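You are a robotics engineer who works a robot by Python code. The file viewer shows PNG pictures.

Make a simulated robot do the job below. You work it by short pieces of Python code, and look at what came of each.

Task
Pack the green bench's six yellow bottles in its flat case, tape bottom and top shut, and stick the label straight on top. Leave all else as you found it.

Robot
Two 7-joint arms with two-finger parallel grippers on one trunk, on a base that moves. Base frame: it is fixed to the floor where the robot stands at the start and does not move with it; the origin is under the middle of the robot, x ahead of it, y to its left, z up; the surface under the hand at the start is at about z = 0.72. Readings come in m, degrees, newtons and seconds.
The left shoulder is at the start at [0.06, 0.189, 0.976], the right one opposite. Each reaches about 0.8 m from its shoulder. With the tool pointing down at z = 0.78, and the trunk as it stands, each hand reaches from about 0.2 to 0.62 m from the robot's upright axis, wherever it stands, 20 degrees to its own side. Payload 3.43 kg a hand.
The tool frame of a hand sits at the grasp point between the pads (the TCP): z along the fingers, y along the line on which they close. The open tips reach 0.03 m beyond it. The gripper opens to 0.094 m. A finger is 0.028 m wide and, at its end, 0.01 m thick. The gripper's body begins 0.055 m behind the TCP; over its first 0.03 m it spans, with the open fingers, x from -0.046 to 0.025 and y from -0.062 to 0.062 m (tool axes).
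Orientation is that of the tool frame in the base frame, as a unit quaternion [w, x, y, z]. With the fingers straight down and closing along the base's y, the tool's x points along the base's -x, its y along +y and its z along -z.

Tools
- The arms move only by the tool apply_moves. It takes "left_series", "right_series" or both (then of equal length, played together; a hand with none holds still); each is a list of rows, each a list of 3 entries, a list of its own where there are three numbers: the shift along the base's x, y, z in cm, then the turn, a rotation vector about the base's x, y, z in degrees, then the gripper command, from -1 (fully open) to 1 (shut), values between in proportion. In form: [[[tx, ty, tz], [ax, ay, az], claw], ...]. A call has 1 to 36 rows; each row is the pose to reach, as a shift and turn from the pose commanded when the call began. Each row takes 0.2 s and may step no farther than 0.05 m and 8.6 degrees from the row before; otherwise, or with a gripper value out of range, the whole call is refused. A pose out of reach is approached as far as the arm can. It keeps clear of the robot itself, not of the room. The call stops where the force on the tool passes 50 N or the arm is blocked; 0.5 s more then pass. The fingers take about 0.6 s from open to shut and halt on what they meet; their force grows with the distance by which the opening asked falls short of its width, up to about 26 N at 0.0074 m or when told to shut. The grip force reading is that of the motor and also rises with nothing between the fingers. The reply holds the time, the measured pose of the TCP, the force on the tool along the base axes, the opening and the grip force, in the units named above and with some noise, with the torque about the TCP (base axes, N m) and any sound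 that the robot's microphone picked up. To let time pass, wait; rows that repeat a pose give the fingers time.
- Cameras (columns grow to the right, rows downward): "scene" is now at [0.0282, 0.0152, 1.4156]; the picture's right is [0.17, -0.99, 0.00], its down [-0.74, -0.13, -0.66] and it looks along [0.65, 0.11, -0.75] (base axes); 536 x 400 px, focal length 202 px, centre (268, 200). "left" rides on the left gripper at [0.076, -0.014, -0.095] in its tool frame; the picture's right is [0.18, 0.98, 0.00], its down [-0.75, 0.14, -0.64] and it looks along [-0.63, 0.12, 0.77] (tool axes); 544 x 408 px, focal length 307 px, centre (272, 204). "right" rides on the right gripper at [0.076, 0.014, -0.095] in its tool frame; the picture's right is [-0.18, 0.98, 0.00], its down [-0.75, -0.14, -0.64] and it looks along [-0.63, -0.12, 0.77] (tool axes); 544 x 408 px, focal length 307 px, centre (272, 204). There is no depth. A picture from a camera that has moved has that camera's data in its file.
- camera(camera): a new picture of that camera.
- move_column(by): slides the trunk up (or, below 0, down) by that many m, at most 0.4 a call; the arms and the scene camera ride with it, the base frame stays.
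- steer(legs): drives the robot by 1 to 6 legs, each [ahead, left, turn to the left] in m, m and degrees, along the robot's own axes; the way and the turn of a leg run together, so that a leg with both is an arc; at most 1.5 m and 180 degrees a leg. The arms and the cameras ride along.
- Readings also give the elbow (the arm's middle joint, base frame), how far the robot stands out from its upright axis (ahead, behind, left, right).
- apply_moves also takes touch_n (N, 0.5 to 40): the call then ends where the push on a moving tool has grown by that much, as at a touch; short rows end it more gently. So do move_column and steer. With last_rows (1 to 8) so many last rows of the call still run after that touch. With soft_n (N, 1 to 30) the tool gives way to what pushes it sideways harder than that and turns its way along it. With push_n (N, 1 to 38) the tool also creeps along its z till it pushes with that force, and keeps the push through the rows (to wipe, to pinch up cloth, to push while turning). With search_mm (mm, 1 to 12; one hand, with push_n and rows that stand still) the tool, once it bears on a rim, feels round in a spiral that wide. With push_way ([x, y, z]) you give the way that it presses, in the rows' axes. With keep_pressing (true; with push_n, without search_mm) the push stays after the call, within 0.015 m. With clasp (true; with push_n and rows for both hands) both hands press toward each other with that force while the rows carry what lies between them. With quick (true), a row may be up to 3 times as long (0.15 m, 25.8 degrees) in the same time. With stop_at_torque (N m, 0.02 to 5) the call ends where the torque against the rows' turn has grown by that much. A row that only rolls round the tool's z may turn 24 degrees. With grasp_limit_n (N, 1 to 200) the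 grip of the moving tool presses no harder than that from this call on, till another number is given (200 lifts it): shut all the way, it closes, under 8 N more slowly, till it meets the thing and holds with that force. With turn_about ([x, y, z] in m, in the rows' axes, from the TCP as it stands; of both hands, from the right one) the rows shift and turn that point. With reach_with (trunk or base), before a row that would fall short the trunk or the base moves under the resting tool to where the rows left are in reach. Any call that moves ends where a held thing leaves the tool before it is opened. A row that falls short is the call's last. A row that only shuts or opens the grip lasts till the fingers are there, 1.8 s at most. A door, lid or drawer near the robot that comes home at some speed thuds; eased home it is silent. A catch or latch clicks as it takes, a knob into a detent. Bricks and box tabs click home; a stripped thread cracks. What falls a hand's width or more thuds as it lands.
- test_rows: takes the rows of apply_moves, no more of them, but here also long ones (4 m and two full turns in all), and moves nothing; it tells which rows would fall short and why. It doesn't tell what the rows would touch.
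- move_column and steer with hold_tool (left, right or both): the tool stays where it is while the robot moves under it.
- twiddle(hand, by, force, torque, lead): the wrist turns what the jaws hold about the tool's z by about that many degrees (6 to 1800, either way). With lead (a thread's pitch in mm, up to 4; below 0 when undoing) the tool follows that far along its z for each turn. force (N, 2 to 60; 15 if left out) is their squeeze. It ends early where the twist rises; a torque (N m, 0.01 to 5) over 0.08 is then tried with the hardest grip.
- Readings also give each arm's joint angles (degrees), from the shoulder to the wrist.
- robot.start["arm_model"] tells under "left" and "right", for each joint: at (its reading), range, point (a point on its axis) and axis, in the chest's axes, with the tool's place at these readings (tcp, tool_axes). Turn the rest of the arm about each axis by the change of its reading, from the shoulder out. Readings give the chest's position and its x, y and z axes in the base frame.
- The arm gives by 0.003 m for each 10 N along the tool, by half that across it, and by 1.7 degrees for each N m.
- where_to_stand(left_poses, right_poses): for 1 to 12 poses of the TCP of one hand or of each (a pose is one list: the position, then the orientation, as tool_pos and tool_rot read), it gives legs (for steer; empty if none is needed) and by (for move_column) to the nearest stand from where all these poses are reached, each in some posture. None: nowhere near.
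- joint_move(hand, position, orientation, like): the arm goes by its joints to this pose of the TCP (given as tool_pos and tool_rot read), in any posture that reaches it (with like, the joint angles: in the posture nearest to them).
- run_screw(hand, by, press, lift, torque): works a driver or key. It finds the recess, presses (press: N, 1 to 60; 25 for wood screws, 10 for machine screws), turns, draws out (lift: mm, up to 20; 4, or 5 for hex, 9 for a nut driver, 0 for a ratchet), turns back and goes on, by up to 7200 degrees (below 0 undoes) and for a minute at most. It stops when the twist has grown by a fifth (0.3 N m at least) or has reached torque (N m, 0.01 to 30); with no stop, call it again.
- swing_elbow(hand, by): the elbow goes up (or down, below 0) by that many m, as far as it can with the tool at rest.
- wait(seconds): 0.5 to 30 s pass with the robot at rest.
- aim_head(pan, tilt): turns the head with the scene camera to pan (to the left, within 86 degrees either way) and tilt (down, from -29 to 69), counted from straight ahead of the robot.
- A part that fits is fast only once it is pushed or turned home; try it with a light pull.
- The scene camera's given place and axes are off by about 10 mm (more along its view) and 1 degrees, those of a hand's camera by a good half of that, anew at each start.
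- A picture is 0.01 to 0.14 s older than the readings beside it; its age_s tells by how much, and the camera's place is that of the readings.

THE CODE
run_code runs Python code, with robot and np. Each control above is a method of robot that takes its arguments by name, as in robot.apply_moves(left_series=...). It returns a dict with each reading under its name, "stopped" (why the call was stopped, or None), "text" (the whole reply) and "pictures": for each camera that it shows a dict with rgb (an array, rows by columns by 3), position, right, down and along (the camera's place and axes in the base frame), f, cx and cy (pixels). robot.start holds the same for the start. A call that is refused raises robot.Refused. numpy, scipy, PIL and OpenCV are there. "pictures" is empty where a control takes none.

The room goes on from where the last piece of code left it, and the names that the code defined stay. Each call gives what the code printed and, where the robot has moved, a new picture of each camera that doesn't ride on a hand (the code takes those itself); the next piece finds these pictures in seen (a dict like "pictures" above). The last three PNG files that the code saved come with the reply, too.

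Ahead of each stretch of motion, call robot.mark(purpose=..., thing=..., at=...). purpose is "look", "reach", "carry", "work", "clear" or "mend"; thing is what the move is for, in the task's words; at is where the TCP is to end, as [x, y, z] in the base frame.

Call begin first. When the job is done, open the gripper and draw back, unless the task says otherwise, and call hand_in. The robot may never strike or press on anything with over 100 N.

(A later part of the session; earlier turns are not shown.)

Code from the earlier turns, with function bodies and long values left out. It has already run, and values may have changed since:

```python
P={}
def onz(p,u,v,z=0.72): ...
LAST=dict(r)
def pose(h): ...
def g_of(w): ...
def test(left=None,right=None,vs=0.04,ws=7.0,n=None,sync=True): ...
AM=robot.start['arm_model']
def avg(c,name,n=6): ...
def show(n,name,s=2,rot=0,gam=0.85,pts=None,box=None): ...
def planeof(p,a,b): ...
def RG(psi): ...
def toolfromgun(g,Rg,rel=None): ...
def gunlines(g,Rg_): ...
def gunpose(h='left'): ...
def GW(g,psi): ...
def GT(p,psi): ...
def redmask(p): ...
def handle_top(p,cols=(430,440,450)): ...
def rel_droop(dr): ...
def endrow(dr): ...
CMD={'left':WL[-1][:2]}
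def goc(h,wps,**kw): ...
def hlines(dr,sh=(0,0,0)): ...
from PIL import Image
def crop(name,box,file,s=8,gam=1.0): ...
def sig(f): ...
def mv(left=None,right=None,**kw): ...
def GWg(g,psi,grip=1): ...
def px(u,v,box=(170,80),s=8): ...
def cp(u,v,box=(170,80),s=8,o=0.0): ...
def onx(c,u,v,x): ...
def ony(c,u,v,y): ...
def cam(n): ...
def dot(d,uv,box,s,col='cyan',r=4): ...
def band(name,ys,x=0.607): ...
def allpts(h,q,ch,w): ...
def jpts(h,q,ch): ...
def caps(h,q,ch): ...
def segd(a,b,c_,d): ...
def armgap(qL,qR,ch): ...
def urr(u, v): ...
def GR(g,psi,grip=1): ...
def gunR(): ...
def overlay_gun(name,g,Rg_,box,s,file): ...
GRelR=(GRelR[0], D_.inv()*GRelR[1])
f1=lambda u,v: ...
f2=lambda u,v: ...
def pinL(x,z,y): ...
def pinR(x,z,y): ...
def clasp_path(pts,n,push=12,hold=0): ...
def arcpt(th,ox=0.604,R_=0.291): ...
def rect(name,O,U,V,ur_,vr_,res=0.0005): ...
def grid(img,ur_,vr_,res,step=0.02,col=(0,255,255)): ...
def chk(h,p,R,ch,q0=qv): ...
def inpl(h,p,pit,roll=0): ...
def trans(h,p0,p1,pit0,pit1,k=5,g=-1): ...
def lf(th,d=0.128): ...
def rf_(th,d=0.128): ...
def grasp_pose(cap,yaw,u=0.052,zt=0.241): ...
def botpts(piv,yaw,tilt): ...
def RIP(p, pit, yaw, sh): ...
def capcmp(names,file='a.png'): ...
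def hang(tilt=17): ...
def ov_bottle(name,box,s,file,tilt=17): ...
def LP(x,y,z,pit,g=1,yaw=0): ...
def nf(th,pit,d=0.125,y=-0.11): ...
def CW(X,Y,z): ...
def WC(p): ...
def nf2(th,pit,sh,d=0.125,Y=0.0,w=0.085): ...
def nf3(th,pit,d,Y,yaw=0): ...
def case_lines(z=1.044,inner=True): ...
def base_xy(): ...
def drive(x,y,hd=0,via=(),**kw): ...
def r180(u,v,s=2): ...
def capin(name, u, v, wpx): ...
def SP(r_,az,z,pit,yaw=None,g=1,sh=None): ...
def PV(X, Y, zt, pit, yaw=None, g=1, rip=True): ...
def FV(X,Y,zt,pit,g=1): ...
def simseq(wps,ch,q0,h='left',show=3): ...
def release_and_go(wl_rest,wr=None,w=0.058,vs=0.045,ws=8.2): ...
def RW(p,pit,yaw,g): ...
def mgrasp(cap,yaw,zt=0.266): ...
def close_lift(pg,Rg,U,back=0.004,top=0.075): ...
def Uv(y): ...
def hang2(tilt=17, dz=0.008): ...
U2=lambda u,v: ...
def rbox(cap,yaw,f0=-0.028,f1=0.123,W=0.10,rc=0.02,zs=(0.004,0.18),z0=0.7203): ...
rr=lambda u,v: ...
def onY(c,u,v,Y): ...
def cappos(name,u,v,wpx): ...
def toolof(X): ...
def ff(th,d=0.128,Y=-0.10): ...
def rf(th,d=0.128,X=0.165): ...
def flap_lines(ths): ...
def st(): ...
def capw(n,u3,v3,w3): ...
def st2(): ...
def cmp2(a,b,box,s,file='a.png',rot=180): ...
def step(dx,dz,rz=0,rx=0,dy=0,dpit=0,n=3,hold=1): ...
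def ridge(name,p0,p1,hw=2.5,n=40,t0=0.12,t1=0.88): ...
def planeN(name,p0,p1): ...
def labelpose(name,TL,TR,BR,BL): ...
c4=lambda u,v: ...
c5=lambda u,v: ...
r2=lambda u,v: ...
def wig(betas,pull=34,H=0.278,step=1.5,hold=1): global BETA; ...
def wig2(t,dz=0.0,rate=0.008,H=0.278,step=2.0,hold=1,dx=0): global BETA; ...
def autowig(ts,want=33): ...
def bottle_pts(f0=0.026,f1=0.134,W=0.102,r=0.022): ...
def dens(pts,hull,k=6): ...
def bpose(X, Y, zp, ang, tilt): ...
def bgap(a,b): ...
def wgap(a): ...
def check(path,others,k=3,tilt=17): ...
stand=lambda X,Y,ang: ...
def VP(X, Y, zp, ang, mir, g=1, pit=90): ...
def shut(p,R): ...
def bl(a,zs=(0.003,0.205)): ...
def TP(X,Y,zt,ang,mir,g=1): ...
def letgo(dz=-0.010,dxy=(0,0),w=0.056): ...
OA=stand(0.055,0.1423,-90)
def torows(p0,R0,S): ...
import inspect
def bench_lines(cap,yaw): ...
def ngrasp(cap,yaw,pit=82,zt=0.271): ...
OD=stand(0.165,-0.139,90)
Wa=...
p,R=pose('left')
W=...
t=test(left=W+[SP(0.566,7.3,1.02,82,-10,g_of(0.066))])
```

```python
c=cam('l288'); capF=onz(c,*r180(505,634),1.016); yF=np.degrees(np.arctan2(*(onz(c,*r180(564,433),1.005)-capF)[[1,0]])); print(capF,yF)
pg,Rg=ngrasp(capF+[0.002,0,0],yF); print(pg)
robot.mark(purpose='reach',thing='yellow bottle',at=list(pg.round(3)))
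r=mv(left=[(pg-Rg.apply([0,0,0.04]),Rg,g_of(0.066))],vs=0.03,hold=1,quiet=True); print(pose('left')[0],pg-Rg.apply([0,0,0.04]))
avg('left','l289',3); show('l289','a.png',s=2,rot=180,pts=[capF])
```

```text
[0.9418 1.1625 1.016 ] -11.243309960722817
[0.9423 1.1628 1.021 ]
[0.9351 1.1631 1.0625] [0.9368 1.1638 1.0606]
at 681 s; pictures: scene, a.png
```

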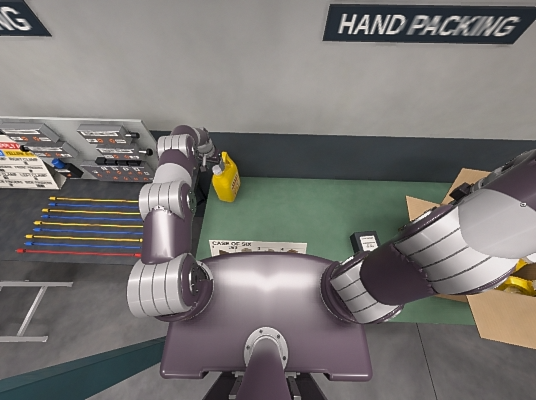

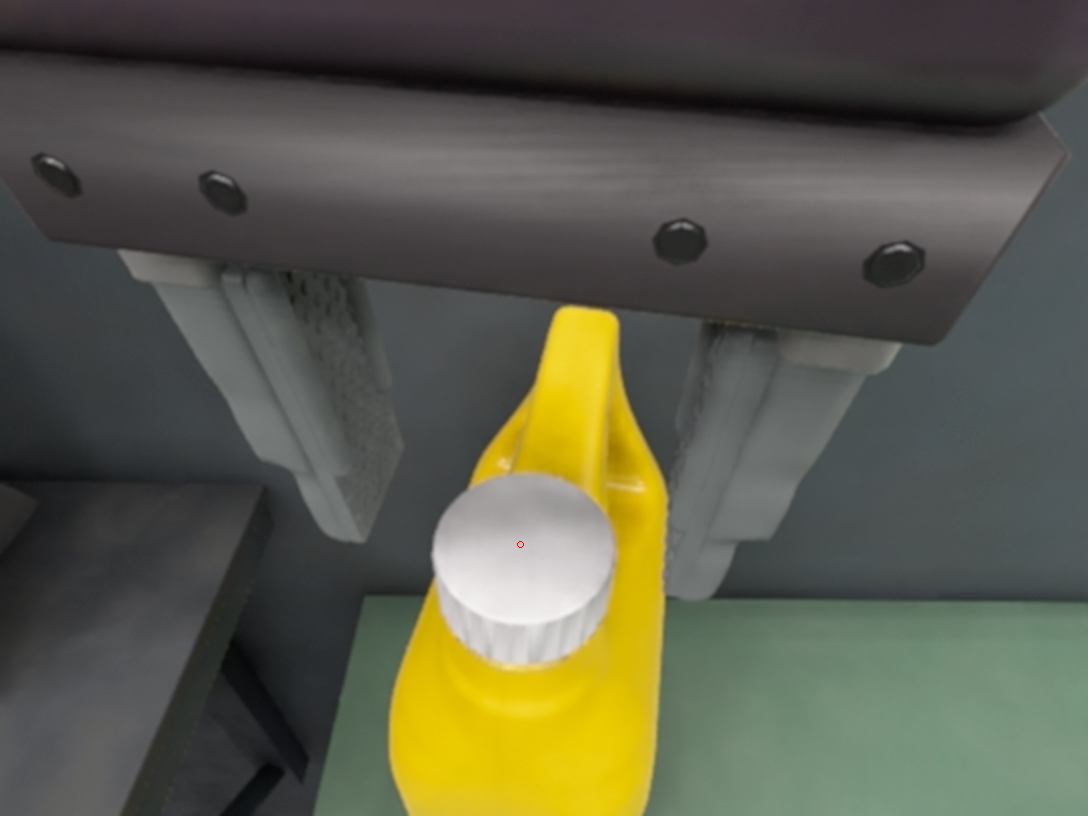

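```python
c=cam('l289'); capF=onz(c,*r180(524,547),1.016); print(capF)
pg,Rg=ngrasp(capF,-11.3); CMD.clear()
r=mv(left=[(pg,Rg,g_of(0.064))],vs=0.02,touch_n=8,quiet=True); st(); print(pose('left')[0],pg)
if r['stopped'] is None:
    shut(pg,Rg); print(pose('left')[0], LAST['left_joint angles'])
U=Uv(-11.3)
W1=[(pg+U*0.001+[0,0,0.02],Rg,1),(pg+[0,0,0.04],Rg,1),(pg-U*0.005+[0,0,0.075],Rg,1)]
W2=[SP(0.54,4,1.15,82,-11),SP(0.49,-3,1.24,82,-12),SP(0.44,-11,1.325,81,-20),SP(0.405,-21,1.385,79,-35),SP(0.385,-34,1.425,77,-56),SP(0.38,-46,1.44,77,-78)]
t=test(left=W1+W2)
if 'every row' in t['text'] and LAST['left_gripper_force']>24:
    robot.mark(purpose='carry',thing='yellow bottle',at=list(CW(0.166,0.142,1.035).round(3)))
    r=mv(left=W1,vs=0.009,quiet=True); st(); avg('left','l290',1)
    if r['stopped'] is None and LAST['left_ft_force'][2]<-25:
        r=mv(left=W2,vs=0.02,ws=5,hold=1,quiet=True); st(); print(pose('left')[0],LAST['left_joint angles'])
        avg('left','l291',2); capcmp(['l290','l291'],'a.png')
```

```text
[0.9409 1.1617 1.016 ]
t 683.1 None TCP [0.3552 1.2083 1.0208] F [ 0.3 -0.3 -0.5] T [0.04, 0.01, 0.0] w 0.0645 0.0
[0.9391 1.1623 1.0208] [0.9395 1.162  1.021 ]
t 684.4 None TCP [0.3556 1.2089 1.0208] F [-1.5 -1.5  0.2] T [-0.07, 0.01, 0.03] w 0.0446 25.9
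[0.9396 1.1628 1.0208] [7.9, 92.2, 0.8, 36.6, 4.1, 42.7, -22.9]
19 rows: every row is in reach
t 687.4 None TCP [0.3492 1.2082 1.0976] F [ -0.1  -0.  -30.9] T [0.01, 0.18, 0.02] w 0.0441 24.7
t 694.8 None TCP [0.1112 0.8139 1.4414] F [ -0.9   0.6 -30.7] T [0.21, -0.04, -0.01] w 0.0441 24.8
[0.6376 0.8099 1.4414] [-43.0, 6.0, 4.8, 104.7, 9.1, 54.1, -40.6]
at 695 s; pictures: scene, a.png
```

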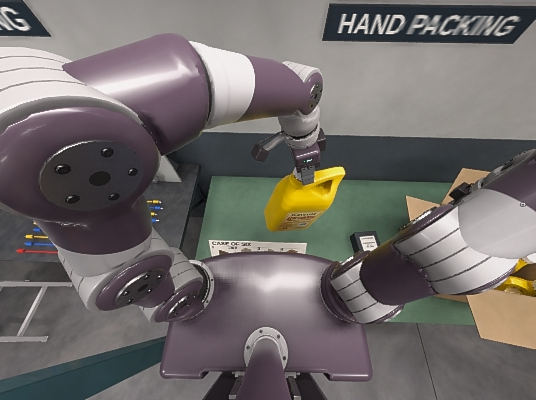

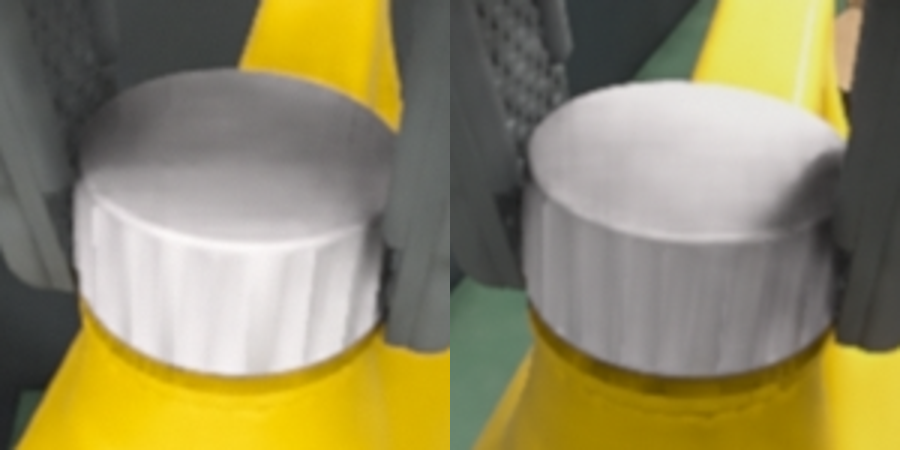

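```python
OE=stand(0.275,0.142,-90)
r=drive(0.257,0.135); st()
X0=0.165
check([(X0,0.05,1.40,-90),(X0,0.053,1.32,-90),(X0,0.064,1.245,-90)],dict(A=OA,D=OD,E=OE),k=2)
for Y,z,tl in [(0.08,1.22,13.5),(0.10,1.20,9),(0.136,1.14,1.5)]:
    a=bpose(X0,Y,z,-90,tl); print(Y,z,{n:round(float(bgap(a,o)),3) for n,o in dict(A=OA,D=OD,E=OE).items()},round(float(wgap(a)['left']),3))
Wa=[VP(X0,0.05,1.39,-90,False,pit=77),VP(X0,0.053,1.33,-90,False,pit=77),VP(X0,0.058,1.28,-90,False,pit=78)]
Wb=[VP(X0,0.066,1.245,-90,False,pit=80),VP(X0,0.10,1.20,-90,False,pit=81),VP(X0,0.136,1.14,-90,False,pit=82),VP(X0,0.139,1.075,-90,False,pit=82)]
Wc=[VP(X0,0.141,1.0,-90,False,pit=82)]
r=test(left=Wa+Wb+Wc)
avg('scene','s292',2); show('s292','a.png',s=4,box=(200,120,380,290)); avg('left','l292',2); show('l292','b.png',s=2,rot=180,pts=[CW(0.055,0.142,1.0235),CW(0.275,0.142,1.0235)])
```

```text
t 701.8 stopped: None
left pos [0.5715 0.0435 1.4407] z [ 0.043 -0.223 -0.974] y [ 0.981  0.194 -0.001] F [-0.2, 0.0, -30.4] T [0.06, 0.0, 0.01] w 0.0441 gf 24.6 q [-42.8, 5.9, 4.8, 104.8, 9.6, 54.1, -41.0]
right pos [ 0.5117 -0.3787  1.3148] z [ 0.025 -0.044 -0.999] y [-0.644  0.763 -0.05 ] F [-0.6, 0.1, -0.3] T [0.01, 0.01, -0.03] w 0.0941 gf 0.1 q [58.2, 21.9, 3.0, 112.3, -0.1, 39.6, -98.3]
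  | robot x, y, heading: [0.2509, 0.1343, -0.0]
  | chest position: [0.254, 0.1319, 1.4207]
  | stops so far: 1, the hardest at 66 N
t 701.8 None TCP [0.1631 0.0464 1.4407] F [ -0.2  -0.  -30.4] T [0.06, 0.0, 0.01] w 0.0441 24.6
[  0.165   0.05    1.4   -90.   ] {'A': 0.075, 'D': 0.061, 'E': 0.075} {}
[  0.165   0.052   1.36  -90.   ] {'A': 0.044, 'D': 0.034, 'E': 0.044} {}
[  0.165   0.053   1.32  -90.   ] {'A': 0.035, 'D': 0.028, 'E': 0.035} {}
[  0.165   0.058   1.283 -90.   ] {'A': 0.023, 'D': 0.021, 'E': 0.023} {'left': 0.007}
[  0.165   0.064   1.245 -90.   ] {'A': 0.011, 'D': 0.016, 'E': 0.011} {'left': 0.002}
0.08 1.22 {'A': 0.008, 'D': 0.014, 'E': 0.008} 0.002
0.1 1.2 {'A': 0.008, 'D': 0.017, 'E': 0.008} 0.003
0.136 1.14 {'A': 0.008, 'D': 0.022, 'E': 0.008} 0.002
14 rows: every row is in reach
at 703 s; pictures: scene, a.png, b.png
```

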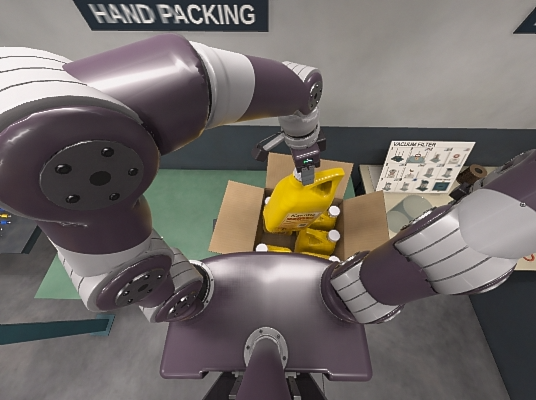

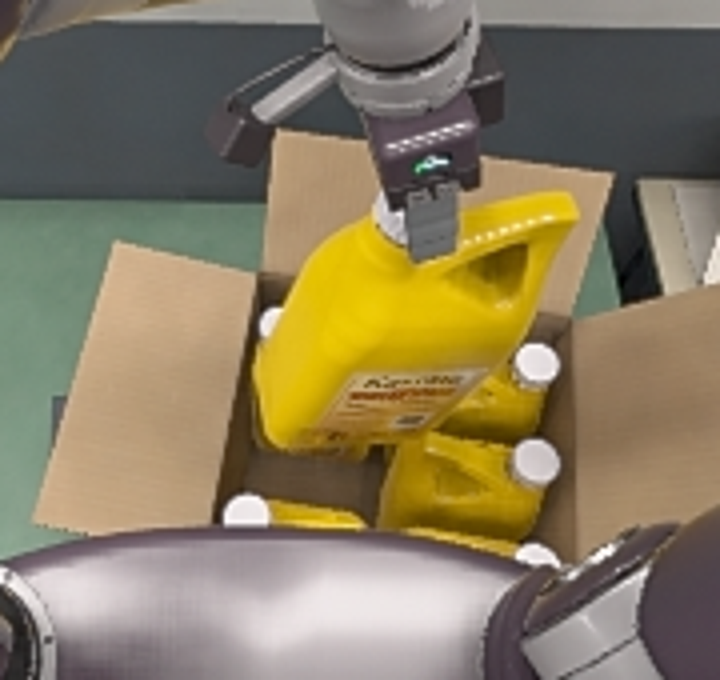

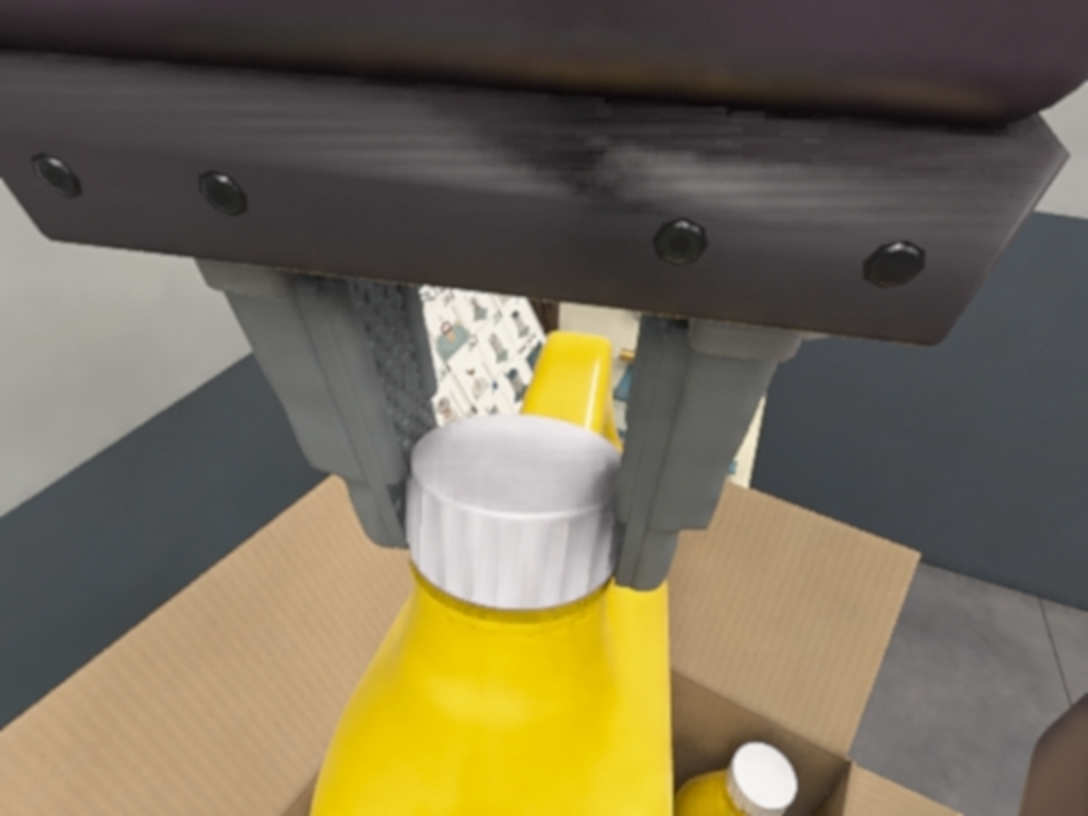

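```python
s=cam('s287'); f=lambda u,v,z: WC(onz(s,200+u/4,120+v/4,z)).round(4)
print('E',f(276,340,1.0235),'C',f(532,381,1.0235),'D',f(532,478,1.0235),'Eapex',f(377,352,1.012),'Capex',f(432,362,1.012))
s=cam('s292'); print('A',f(246,513,1.0235),'C',f(537,364,1.0235),'D',f(536,461,1.0235))
r=mv(left=Wa,vs=0.015,ws=3,quiet=True); st()
avg('scene','s293',2); show('s293','a.png',s=4,box=(200,120,380,290))
if abs(LAST['left_ft_force'][2]+30.4)<3:
    r=mv(left=Wb[:2],vs=0.008,ws=3,touch_n=14,quiet=True); st()
    avg('left','l294',2); show('l294','b.png',s=2,rot=180); avg('scene','s294',2); show('s294','c.png',s=4,box=(200,120,380,290))
```

```text
E [0.2724 0.1468 1.0235] C [ 0.2702 -0.1369  1.0235] D [ 0.1603 -0.139   1.0235] Eapex [0.2824 0.0329 1.012 ] Capex [ 0.2805 -0.0291  1.012 ]
A [0.0585 0.1474 1.0235] C [ 0.2732 -0.1396  1.0235] D [ 0.1608 -0.1397  1.0235]
t 706.4 None TCP [0.1652 0.064  1.3029] F [  0.7   0.5 -30.9] T [0.06, -0.12, 0.01] w 0.0441 25.0
t 711.0 None TCP [0.1643 0.1032 1.2238] F [  0.   -3.5 -30.5] T [-0.13, -0.02, 0.07] w 0.0441 25.2
at 711 s; pictures: scene, a.png, b.png, c.png
```

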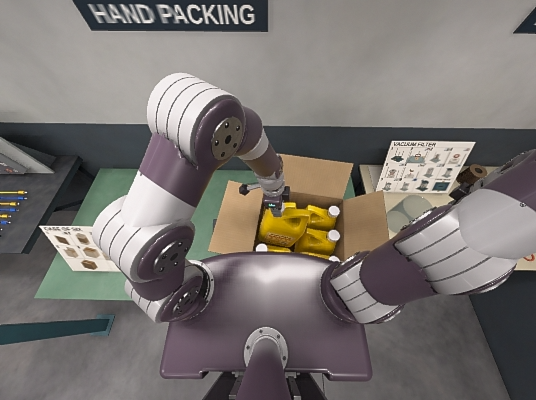

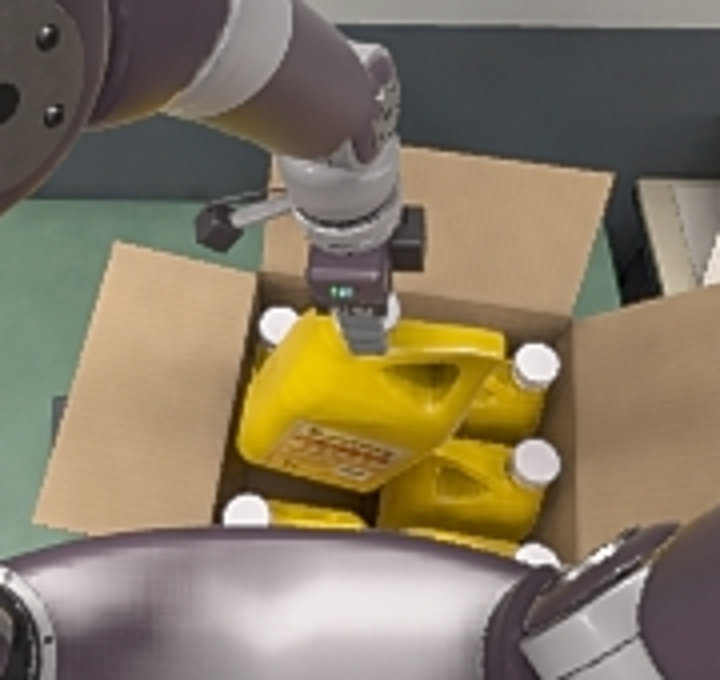

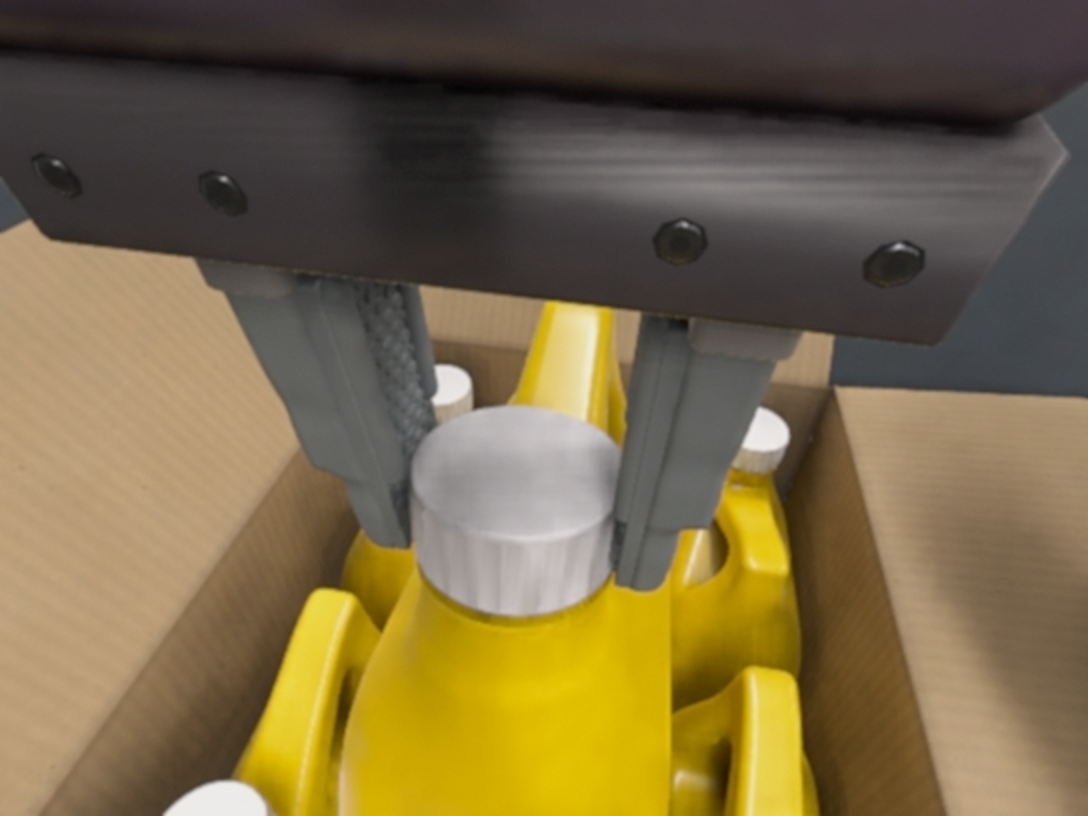

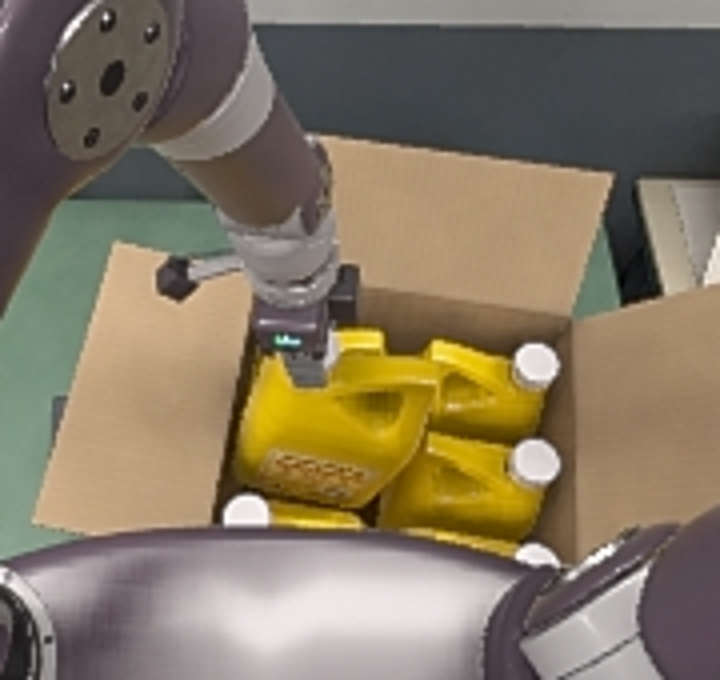

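```python
r=mv(left=Wb[2:],vs=0.012,ws=3,quiet=True); st()
if r['stopped'] is None and LAST['left_ft_force'][2]<-20:
    r=mv(left=[VP(X0,0.141,1.045,-90,False,pit=82),VP(X0,0.141,1.0,-90,False,pit=82)],vs=0.008,touch_n=20,quiet=True); st()
avg('left','l295',2); show('l295','a.png',s=2,rot=180)
```

```text
t 713.8 None TCP [0.1656 0.1418 1.0997] F [ -0.1  -5.2 -29.6] T [-0.13, 0.04, 0.14] w 0.0441 25.2
t 717.4 stopped in row 10 (left hand): the force on the tool changed by as much as was asked; the commanded pose now lies on the row's line, as far along as the tool got TCP [0.1655 0.1434 1.0406] F [ -0.3  -5.4 -29.4] T [0.14, -0.02, 0.05] w 0.0441 24.7
at 717 s; pictures: scene, a.png
```

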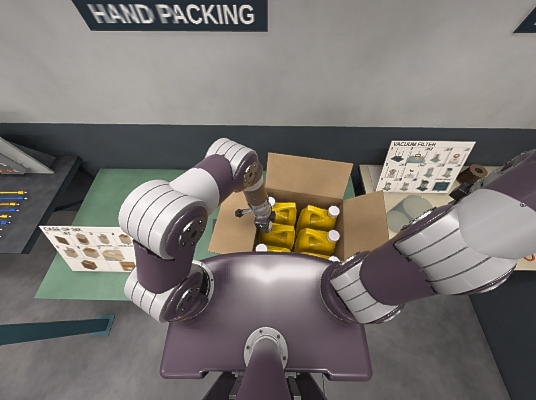

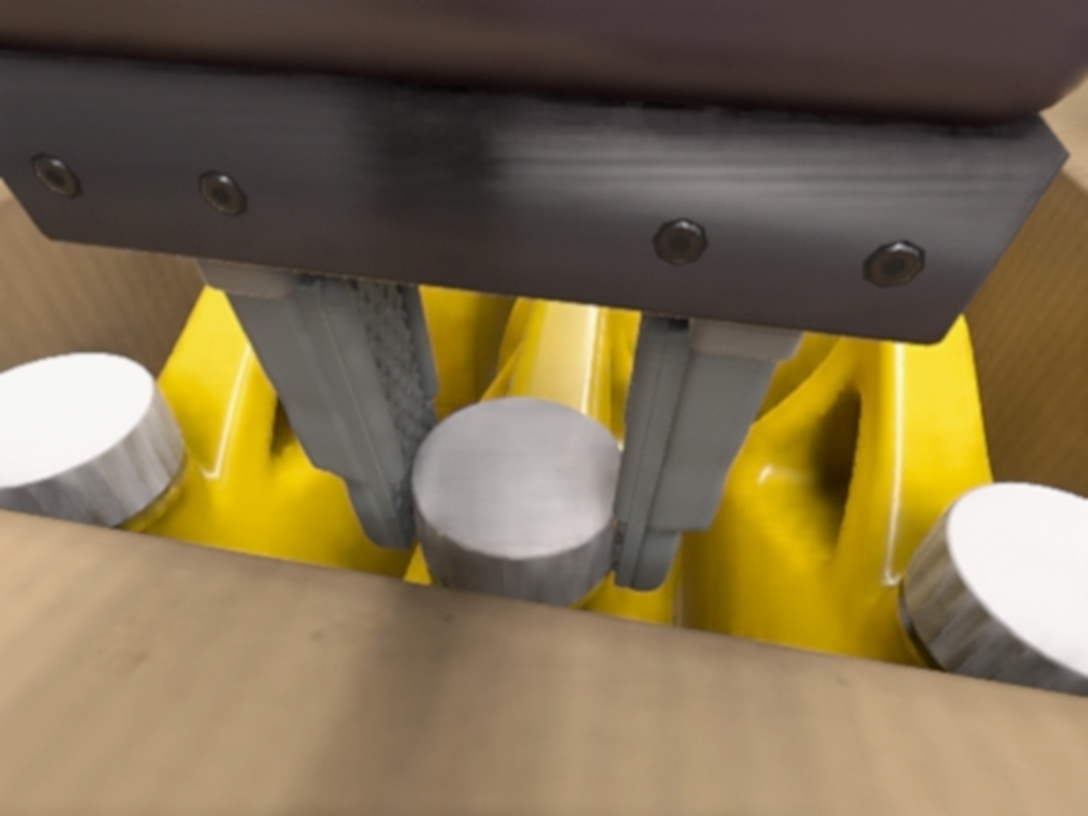

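```python
robot.mark(purpose='clear',thing='yellow bottle',at=list(CW(0.165,0.143,1.11).round(3)))
letgo(dz=-0.010,dxy=(0,-0.001))
avg('left','l296',2); show('l296','a.png',s=2,rot=180)
print('GRelR',GRelR)
print({h:[(j['range']) for j in robot.start['arm_model'][h]['joints']] if 'joints' in robot.start['arm_model'][h] else list(robot.start['arm_model'][h].keys()) for h in ('left','right')})
```

```text
t 719.3 None TCP [0.1655 0.1436 1.0304] F [-0.6  0.   0.5] T [0.01, -0.01, 0.04] w 0.0564 0.1
GRelR (array([-0.205 ,  0.0341,  0.011 ]), Rotation.from_matrix(array([[-0.4785,  0.0262,  0.8777],
                            [ 0.0125,  0.9997, -0.023 ],
                            [-0.878 ,  0.    , -0.4787]])))
{'left': ['at', 'range', 'point', 'axis', 'slides', 'tcp', 'tool_axes'], 'right': ['at', 'range', 'point', 'axis', 'slides', 'tcp', 'tool_axes']}
at 719 s; pictures: scene, a.png
```

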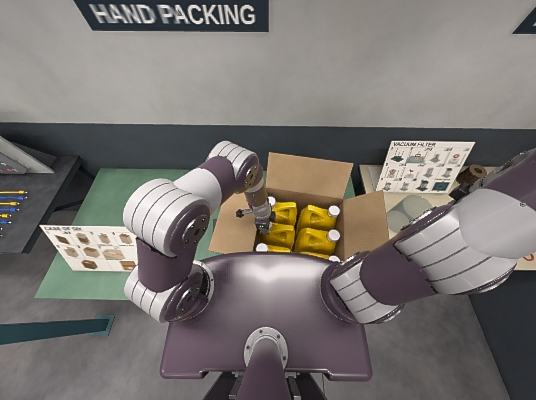

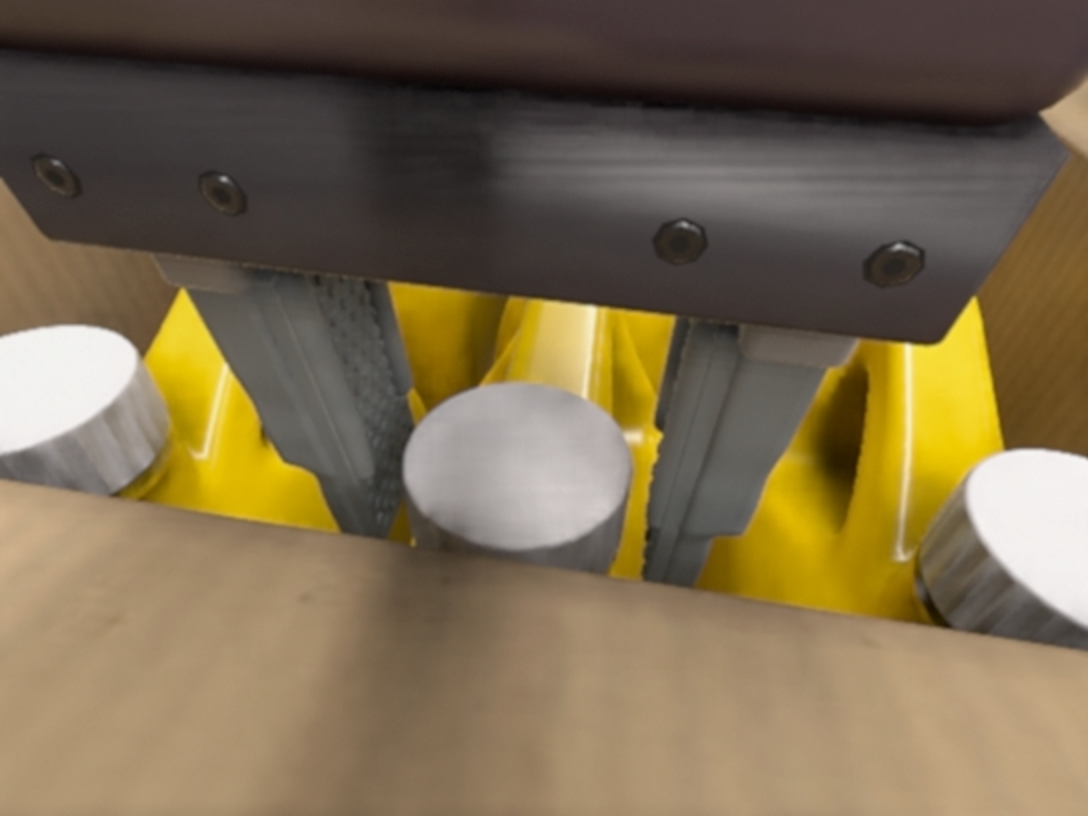

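```python
print(AM['left']['range']); print(AM['right']['range']); print(np.array(AM['left']['point']).round(3), AM['left']['tcp'])
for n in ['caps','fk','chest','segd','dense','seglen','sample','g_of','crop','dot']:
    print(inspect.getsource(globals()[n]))
print(list(P.keys()))
print(LAST['text'])
```

```text
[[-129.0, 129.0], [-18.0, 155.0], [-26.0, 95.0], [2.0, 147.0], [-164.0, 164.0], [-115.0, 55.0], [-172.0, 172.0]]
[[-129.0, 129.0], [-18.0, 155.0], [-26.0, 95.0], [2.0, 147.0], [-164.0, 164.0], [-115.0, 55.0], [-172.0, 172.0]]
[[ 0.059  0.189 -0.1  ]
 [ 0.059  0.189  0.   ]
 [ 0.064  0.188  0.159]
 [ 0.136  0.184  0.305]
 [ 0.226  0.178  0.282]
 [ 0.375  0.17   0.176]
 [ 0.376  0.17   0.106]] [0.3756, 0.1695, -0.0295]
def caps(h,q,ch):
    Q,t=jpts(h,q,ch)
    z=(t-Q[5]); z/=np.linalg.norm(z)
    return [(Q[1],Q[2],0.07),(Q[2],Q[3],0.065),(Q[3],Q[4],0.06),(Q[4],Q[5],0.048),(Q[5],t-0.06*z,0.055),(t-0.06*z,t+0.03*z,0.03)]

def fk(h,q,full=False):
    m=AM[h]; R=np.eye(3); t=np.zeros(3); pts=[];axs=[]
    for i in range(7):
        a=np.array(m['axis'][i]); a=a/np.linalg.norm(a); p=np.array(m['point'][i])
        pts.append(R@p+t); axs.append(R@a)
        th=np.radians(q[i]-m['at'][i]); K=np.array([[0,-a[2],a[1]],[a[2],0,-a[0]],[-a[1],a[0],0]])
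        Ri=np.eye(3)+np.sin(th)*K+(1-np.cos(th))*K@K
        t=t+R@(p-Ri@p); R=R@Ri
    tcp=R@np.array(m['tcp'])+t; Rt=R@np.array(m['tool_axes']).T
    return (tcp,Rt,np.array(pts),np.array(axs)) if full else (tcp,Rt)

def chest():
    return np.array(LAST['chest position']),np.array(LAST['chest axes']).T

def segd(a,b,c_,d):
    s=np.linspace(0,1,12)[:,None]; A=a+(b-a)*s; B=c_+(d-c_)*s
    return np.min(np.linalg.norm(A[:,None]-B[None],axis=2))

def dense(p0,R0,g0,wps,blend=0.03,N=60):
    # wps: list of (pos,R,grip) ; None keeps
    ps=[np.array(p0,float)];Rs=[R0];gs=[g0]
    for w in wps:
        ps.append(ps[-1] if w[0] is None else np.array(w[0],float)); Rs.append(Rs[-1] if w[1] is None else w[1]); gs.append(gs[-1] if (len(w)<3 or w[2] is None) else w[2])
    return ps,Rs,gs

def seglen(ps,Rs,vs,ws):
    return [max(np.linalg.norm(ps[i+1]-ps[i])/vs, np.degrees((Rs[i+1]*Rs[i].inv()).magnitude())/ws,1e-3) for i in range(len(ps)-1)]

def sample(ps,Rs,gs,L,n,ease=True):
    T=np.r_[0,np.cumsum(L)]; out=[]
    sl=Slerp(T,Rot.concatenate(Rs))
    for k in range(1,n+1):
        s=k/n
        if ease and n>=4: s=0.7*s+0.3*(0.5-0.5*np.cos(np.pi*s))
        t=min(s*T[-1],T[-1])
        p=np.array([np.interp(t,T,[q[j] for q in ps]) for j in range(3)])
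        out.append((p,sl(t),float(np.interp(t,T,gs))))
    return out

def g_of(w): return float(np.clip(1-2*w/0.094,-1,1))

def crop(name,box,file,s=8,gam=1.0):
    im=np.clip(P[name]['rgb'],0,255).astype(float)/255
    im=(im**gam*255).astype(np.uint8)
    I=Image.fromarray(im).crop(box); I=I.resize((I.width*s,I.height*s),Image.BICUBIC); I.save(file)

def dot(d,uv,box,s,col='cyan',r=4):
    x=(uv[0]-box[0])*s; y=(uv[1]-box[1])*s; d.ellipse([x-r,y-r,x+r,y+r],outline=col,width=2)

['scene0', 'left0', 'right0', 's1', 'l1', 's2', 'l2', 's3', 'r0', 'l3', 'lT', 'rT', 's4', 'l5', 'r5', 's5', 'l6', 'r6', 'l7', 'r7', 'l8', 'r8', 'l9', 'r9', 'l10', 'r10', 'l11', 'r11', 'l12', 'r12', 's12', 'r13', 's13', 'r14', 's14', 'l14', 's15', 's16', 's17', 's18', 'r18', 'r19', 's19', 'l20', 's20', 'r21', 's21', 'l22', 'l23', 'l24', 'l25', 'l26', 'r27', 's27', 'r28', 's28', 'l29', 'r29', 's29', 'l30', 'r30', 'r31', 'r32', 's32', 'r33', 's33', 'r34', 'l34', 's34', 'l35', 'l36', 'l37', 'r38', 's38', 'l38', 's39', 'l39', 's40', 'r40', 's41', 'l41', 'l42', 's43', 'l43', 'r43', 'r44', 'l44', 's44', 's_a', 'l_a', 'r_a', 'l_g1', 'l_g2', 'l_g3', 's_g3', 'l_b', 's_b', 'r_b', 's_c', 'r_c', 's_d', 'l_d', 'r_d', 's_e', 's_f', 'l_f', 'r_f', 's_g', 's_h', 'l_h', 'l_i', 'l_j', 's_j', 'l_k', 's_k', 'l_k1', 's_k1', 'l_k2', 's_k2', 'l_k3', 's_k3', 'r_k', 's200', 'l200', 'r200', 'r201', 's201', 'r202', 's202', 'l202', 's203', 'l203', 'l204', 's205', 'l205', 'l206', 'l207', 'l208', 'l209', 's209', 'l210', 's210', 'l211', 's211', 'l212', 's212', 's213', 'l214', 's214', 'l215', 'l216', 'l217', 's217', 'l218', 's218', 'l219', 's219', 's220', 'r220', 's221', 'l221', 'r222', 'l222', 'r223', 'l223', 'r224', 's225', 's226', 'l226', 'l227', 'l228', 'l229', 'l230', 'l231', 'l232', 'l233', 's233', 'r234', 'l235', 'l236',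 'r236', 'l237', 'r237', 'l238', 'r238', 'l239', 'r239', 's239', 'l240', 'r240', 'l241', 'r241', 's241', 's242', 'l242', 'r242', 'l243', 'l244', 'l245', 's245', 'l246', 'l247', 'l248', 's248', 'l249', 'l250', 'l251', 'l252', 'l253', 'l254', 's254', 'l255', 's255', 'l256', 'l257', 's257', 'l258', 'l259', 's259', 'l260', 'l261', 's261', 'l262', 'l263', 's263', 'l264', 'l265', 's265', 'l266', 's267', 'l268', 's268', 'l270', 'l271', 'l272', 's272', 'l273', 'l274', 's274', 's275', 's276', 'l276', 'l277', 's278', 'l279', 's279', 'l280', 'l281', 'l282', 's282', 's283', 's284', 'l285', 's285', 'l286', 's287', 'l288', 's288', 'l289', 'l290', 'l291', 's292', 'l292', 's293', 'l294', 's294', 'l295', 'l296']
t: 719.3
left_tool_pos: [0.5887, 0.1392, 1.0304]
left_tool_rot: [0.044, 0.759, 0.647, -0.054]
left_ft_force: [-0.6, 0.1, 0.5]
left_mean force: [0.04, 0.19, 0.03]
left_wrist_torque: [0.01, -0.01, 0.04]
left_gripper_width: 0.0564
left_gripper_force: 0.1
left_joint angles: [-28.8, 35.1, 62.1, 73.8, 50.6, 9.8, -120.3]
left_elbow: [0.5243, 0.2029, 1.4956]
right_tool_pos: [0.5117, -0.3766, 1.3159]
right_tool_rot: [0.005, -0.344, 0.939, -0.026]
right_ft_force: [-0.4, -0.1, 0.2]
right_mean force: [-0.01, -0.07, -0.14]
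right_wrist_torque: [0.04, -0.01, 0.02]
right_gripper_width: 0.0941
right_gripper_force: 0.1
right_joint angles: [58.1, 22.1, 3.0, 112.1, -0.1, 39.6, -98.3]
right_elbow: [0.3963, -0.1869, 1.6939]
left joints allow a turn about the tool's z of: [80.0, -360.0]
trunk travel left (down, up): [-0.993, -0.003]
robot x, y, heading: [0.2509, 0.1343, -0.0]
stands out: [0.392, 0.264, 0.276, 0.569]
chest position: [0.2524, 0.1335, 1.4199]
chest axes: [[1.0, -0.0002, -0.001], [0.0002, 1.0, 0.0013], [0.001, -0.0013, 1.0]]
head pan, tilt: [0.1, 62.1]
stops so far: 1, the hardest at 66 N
at 719 s; pictures: none, as the robot has not moved
```

```python
def sheet(names,file,cols=3):
    rows=(len(names)+cols-1)//cols; I=Image.new('RGB',(544*cols,408*rows))
    from PIL import ImageDraw
    for i,n in enumerate(names):
        im=Image.fromarray(np.clip(P[n]['rgb'],0,255).astype(np.uint8))
        if n[0] in 'lr': im=im.rotate(180)
        ImageDraw.Draw(im).text((5,5),n,fill=(255,0,0)); I.paste(im,(544*(i%cols),408*(i//cols)))
    I.save(file)
sheet(['s19','s21','s27','s28','s29','s32','s33','s34','s38'],'a.png')
sheet(['s39','s40','s41','s43','s44','s_a','s_b','s_c','s_d'],'b.png')
sheet(['s_e','s_f','s_g','s_h','s_j','s_k','s200','s201','s202'],'c.png')
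```

```text
at 719 s; pictures: a.png, b.png, c.png
```

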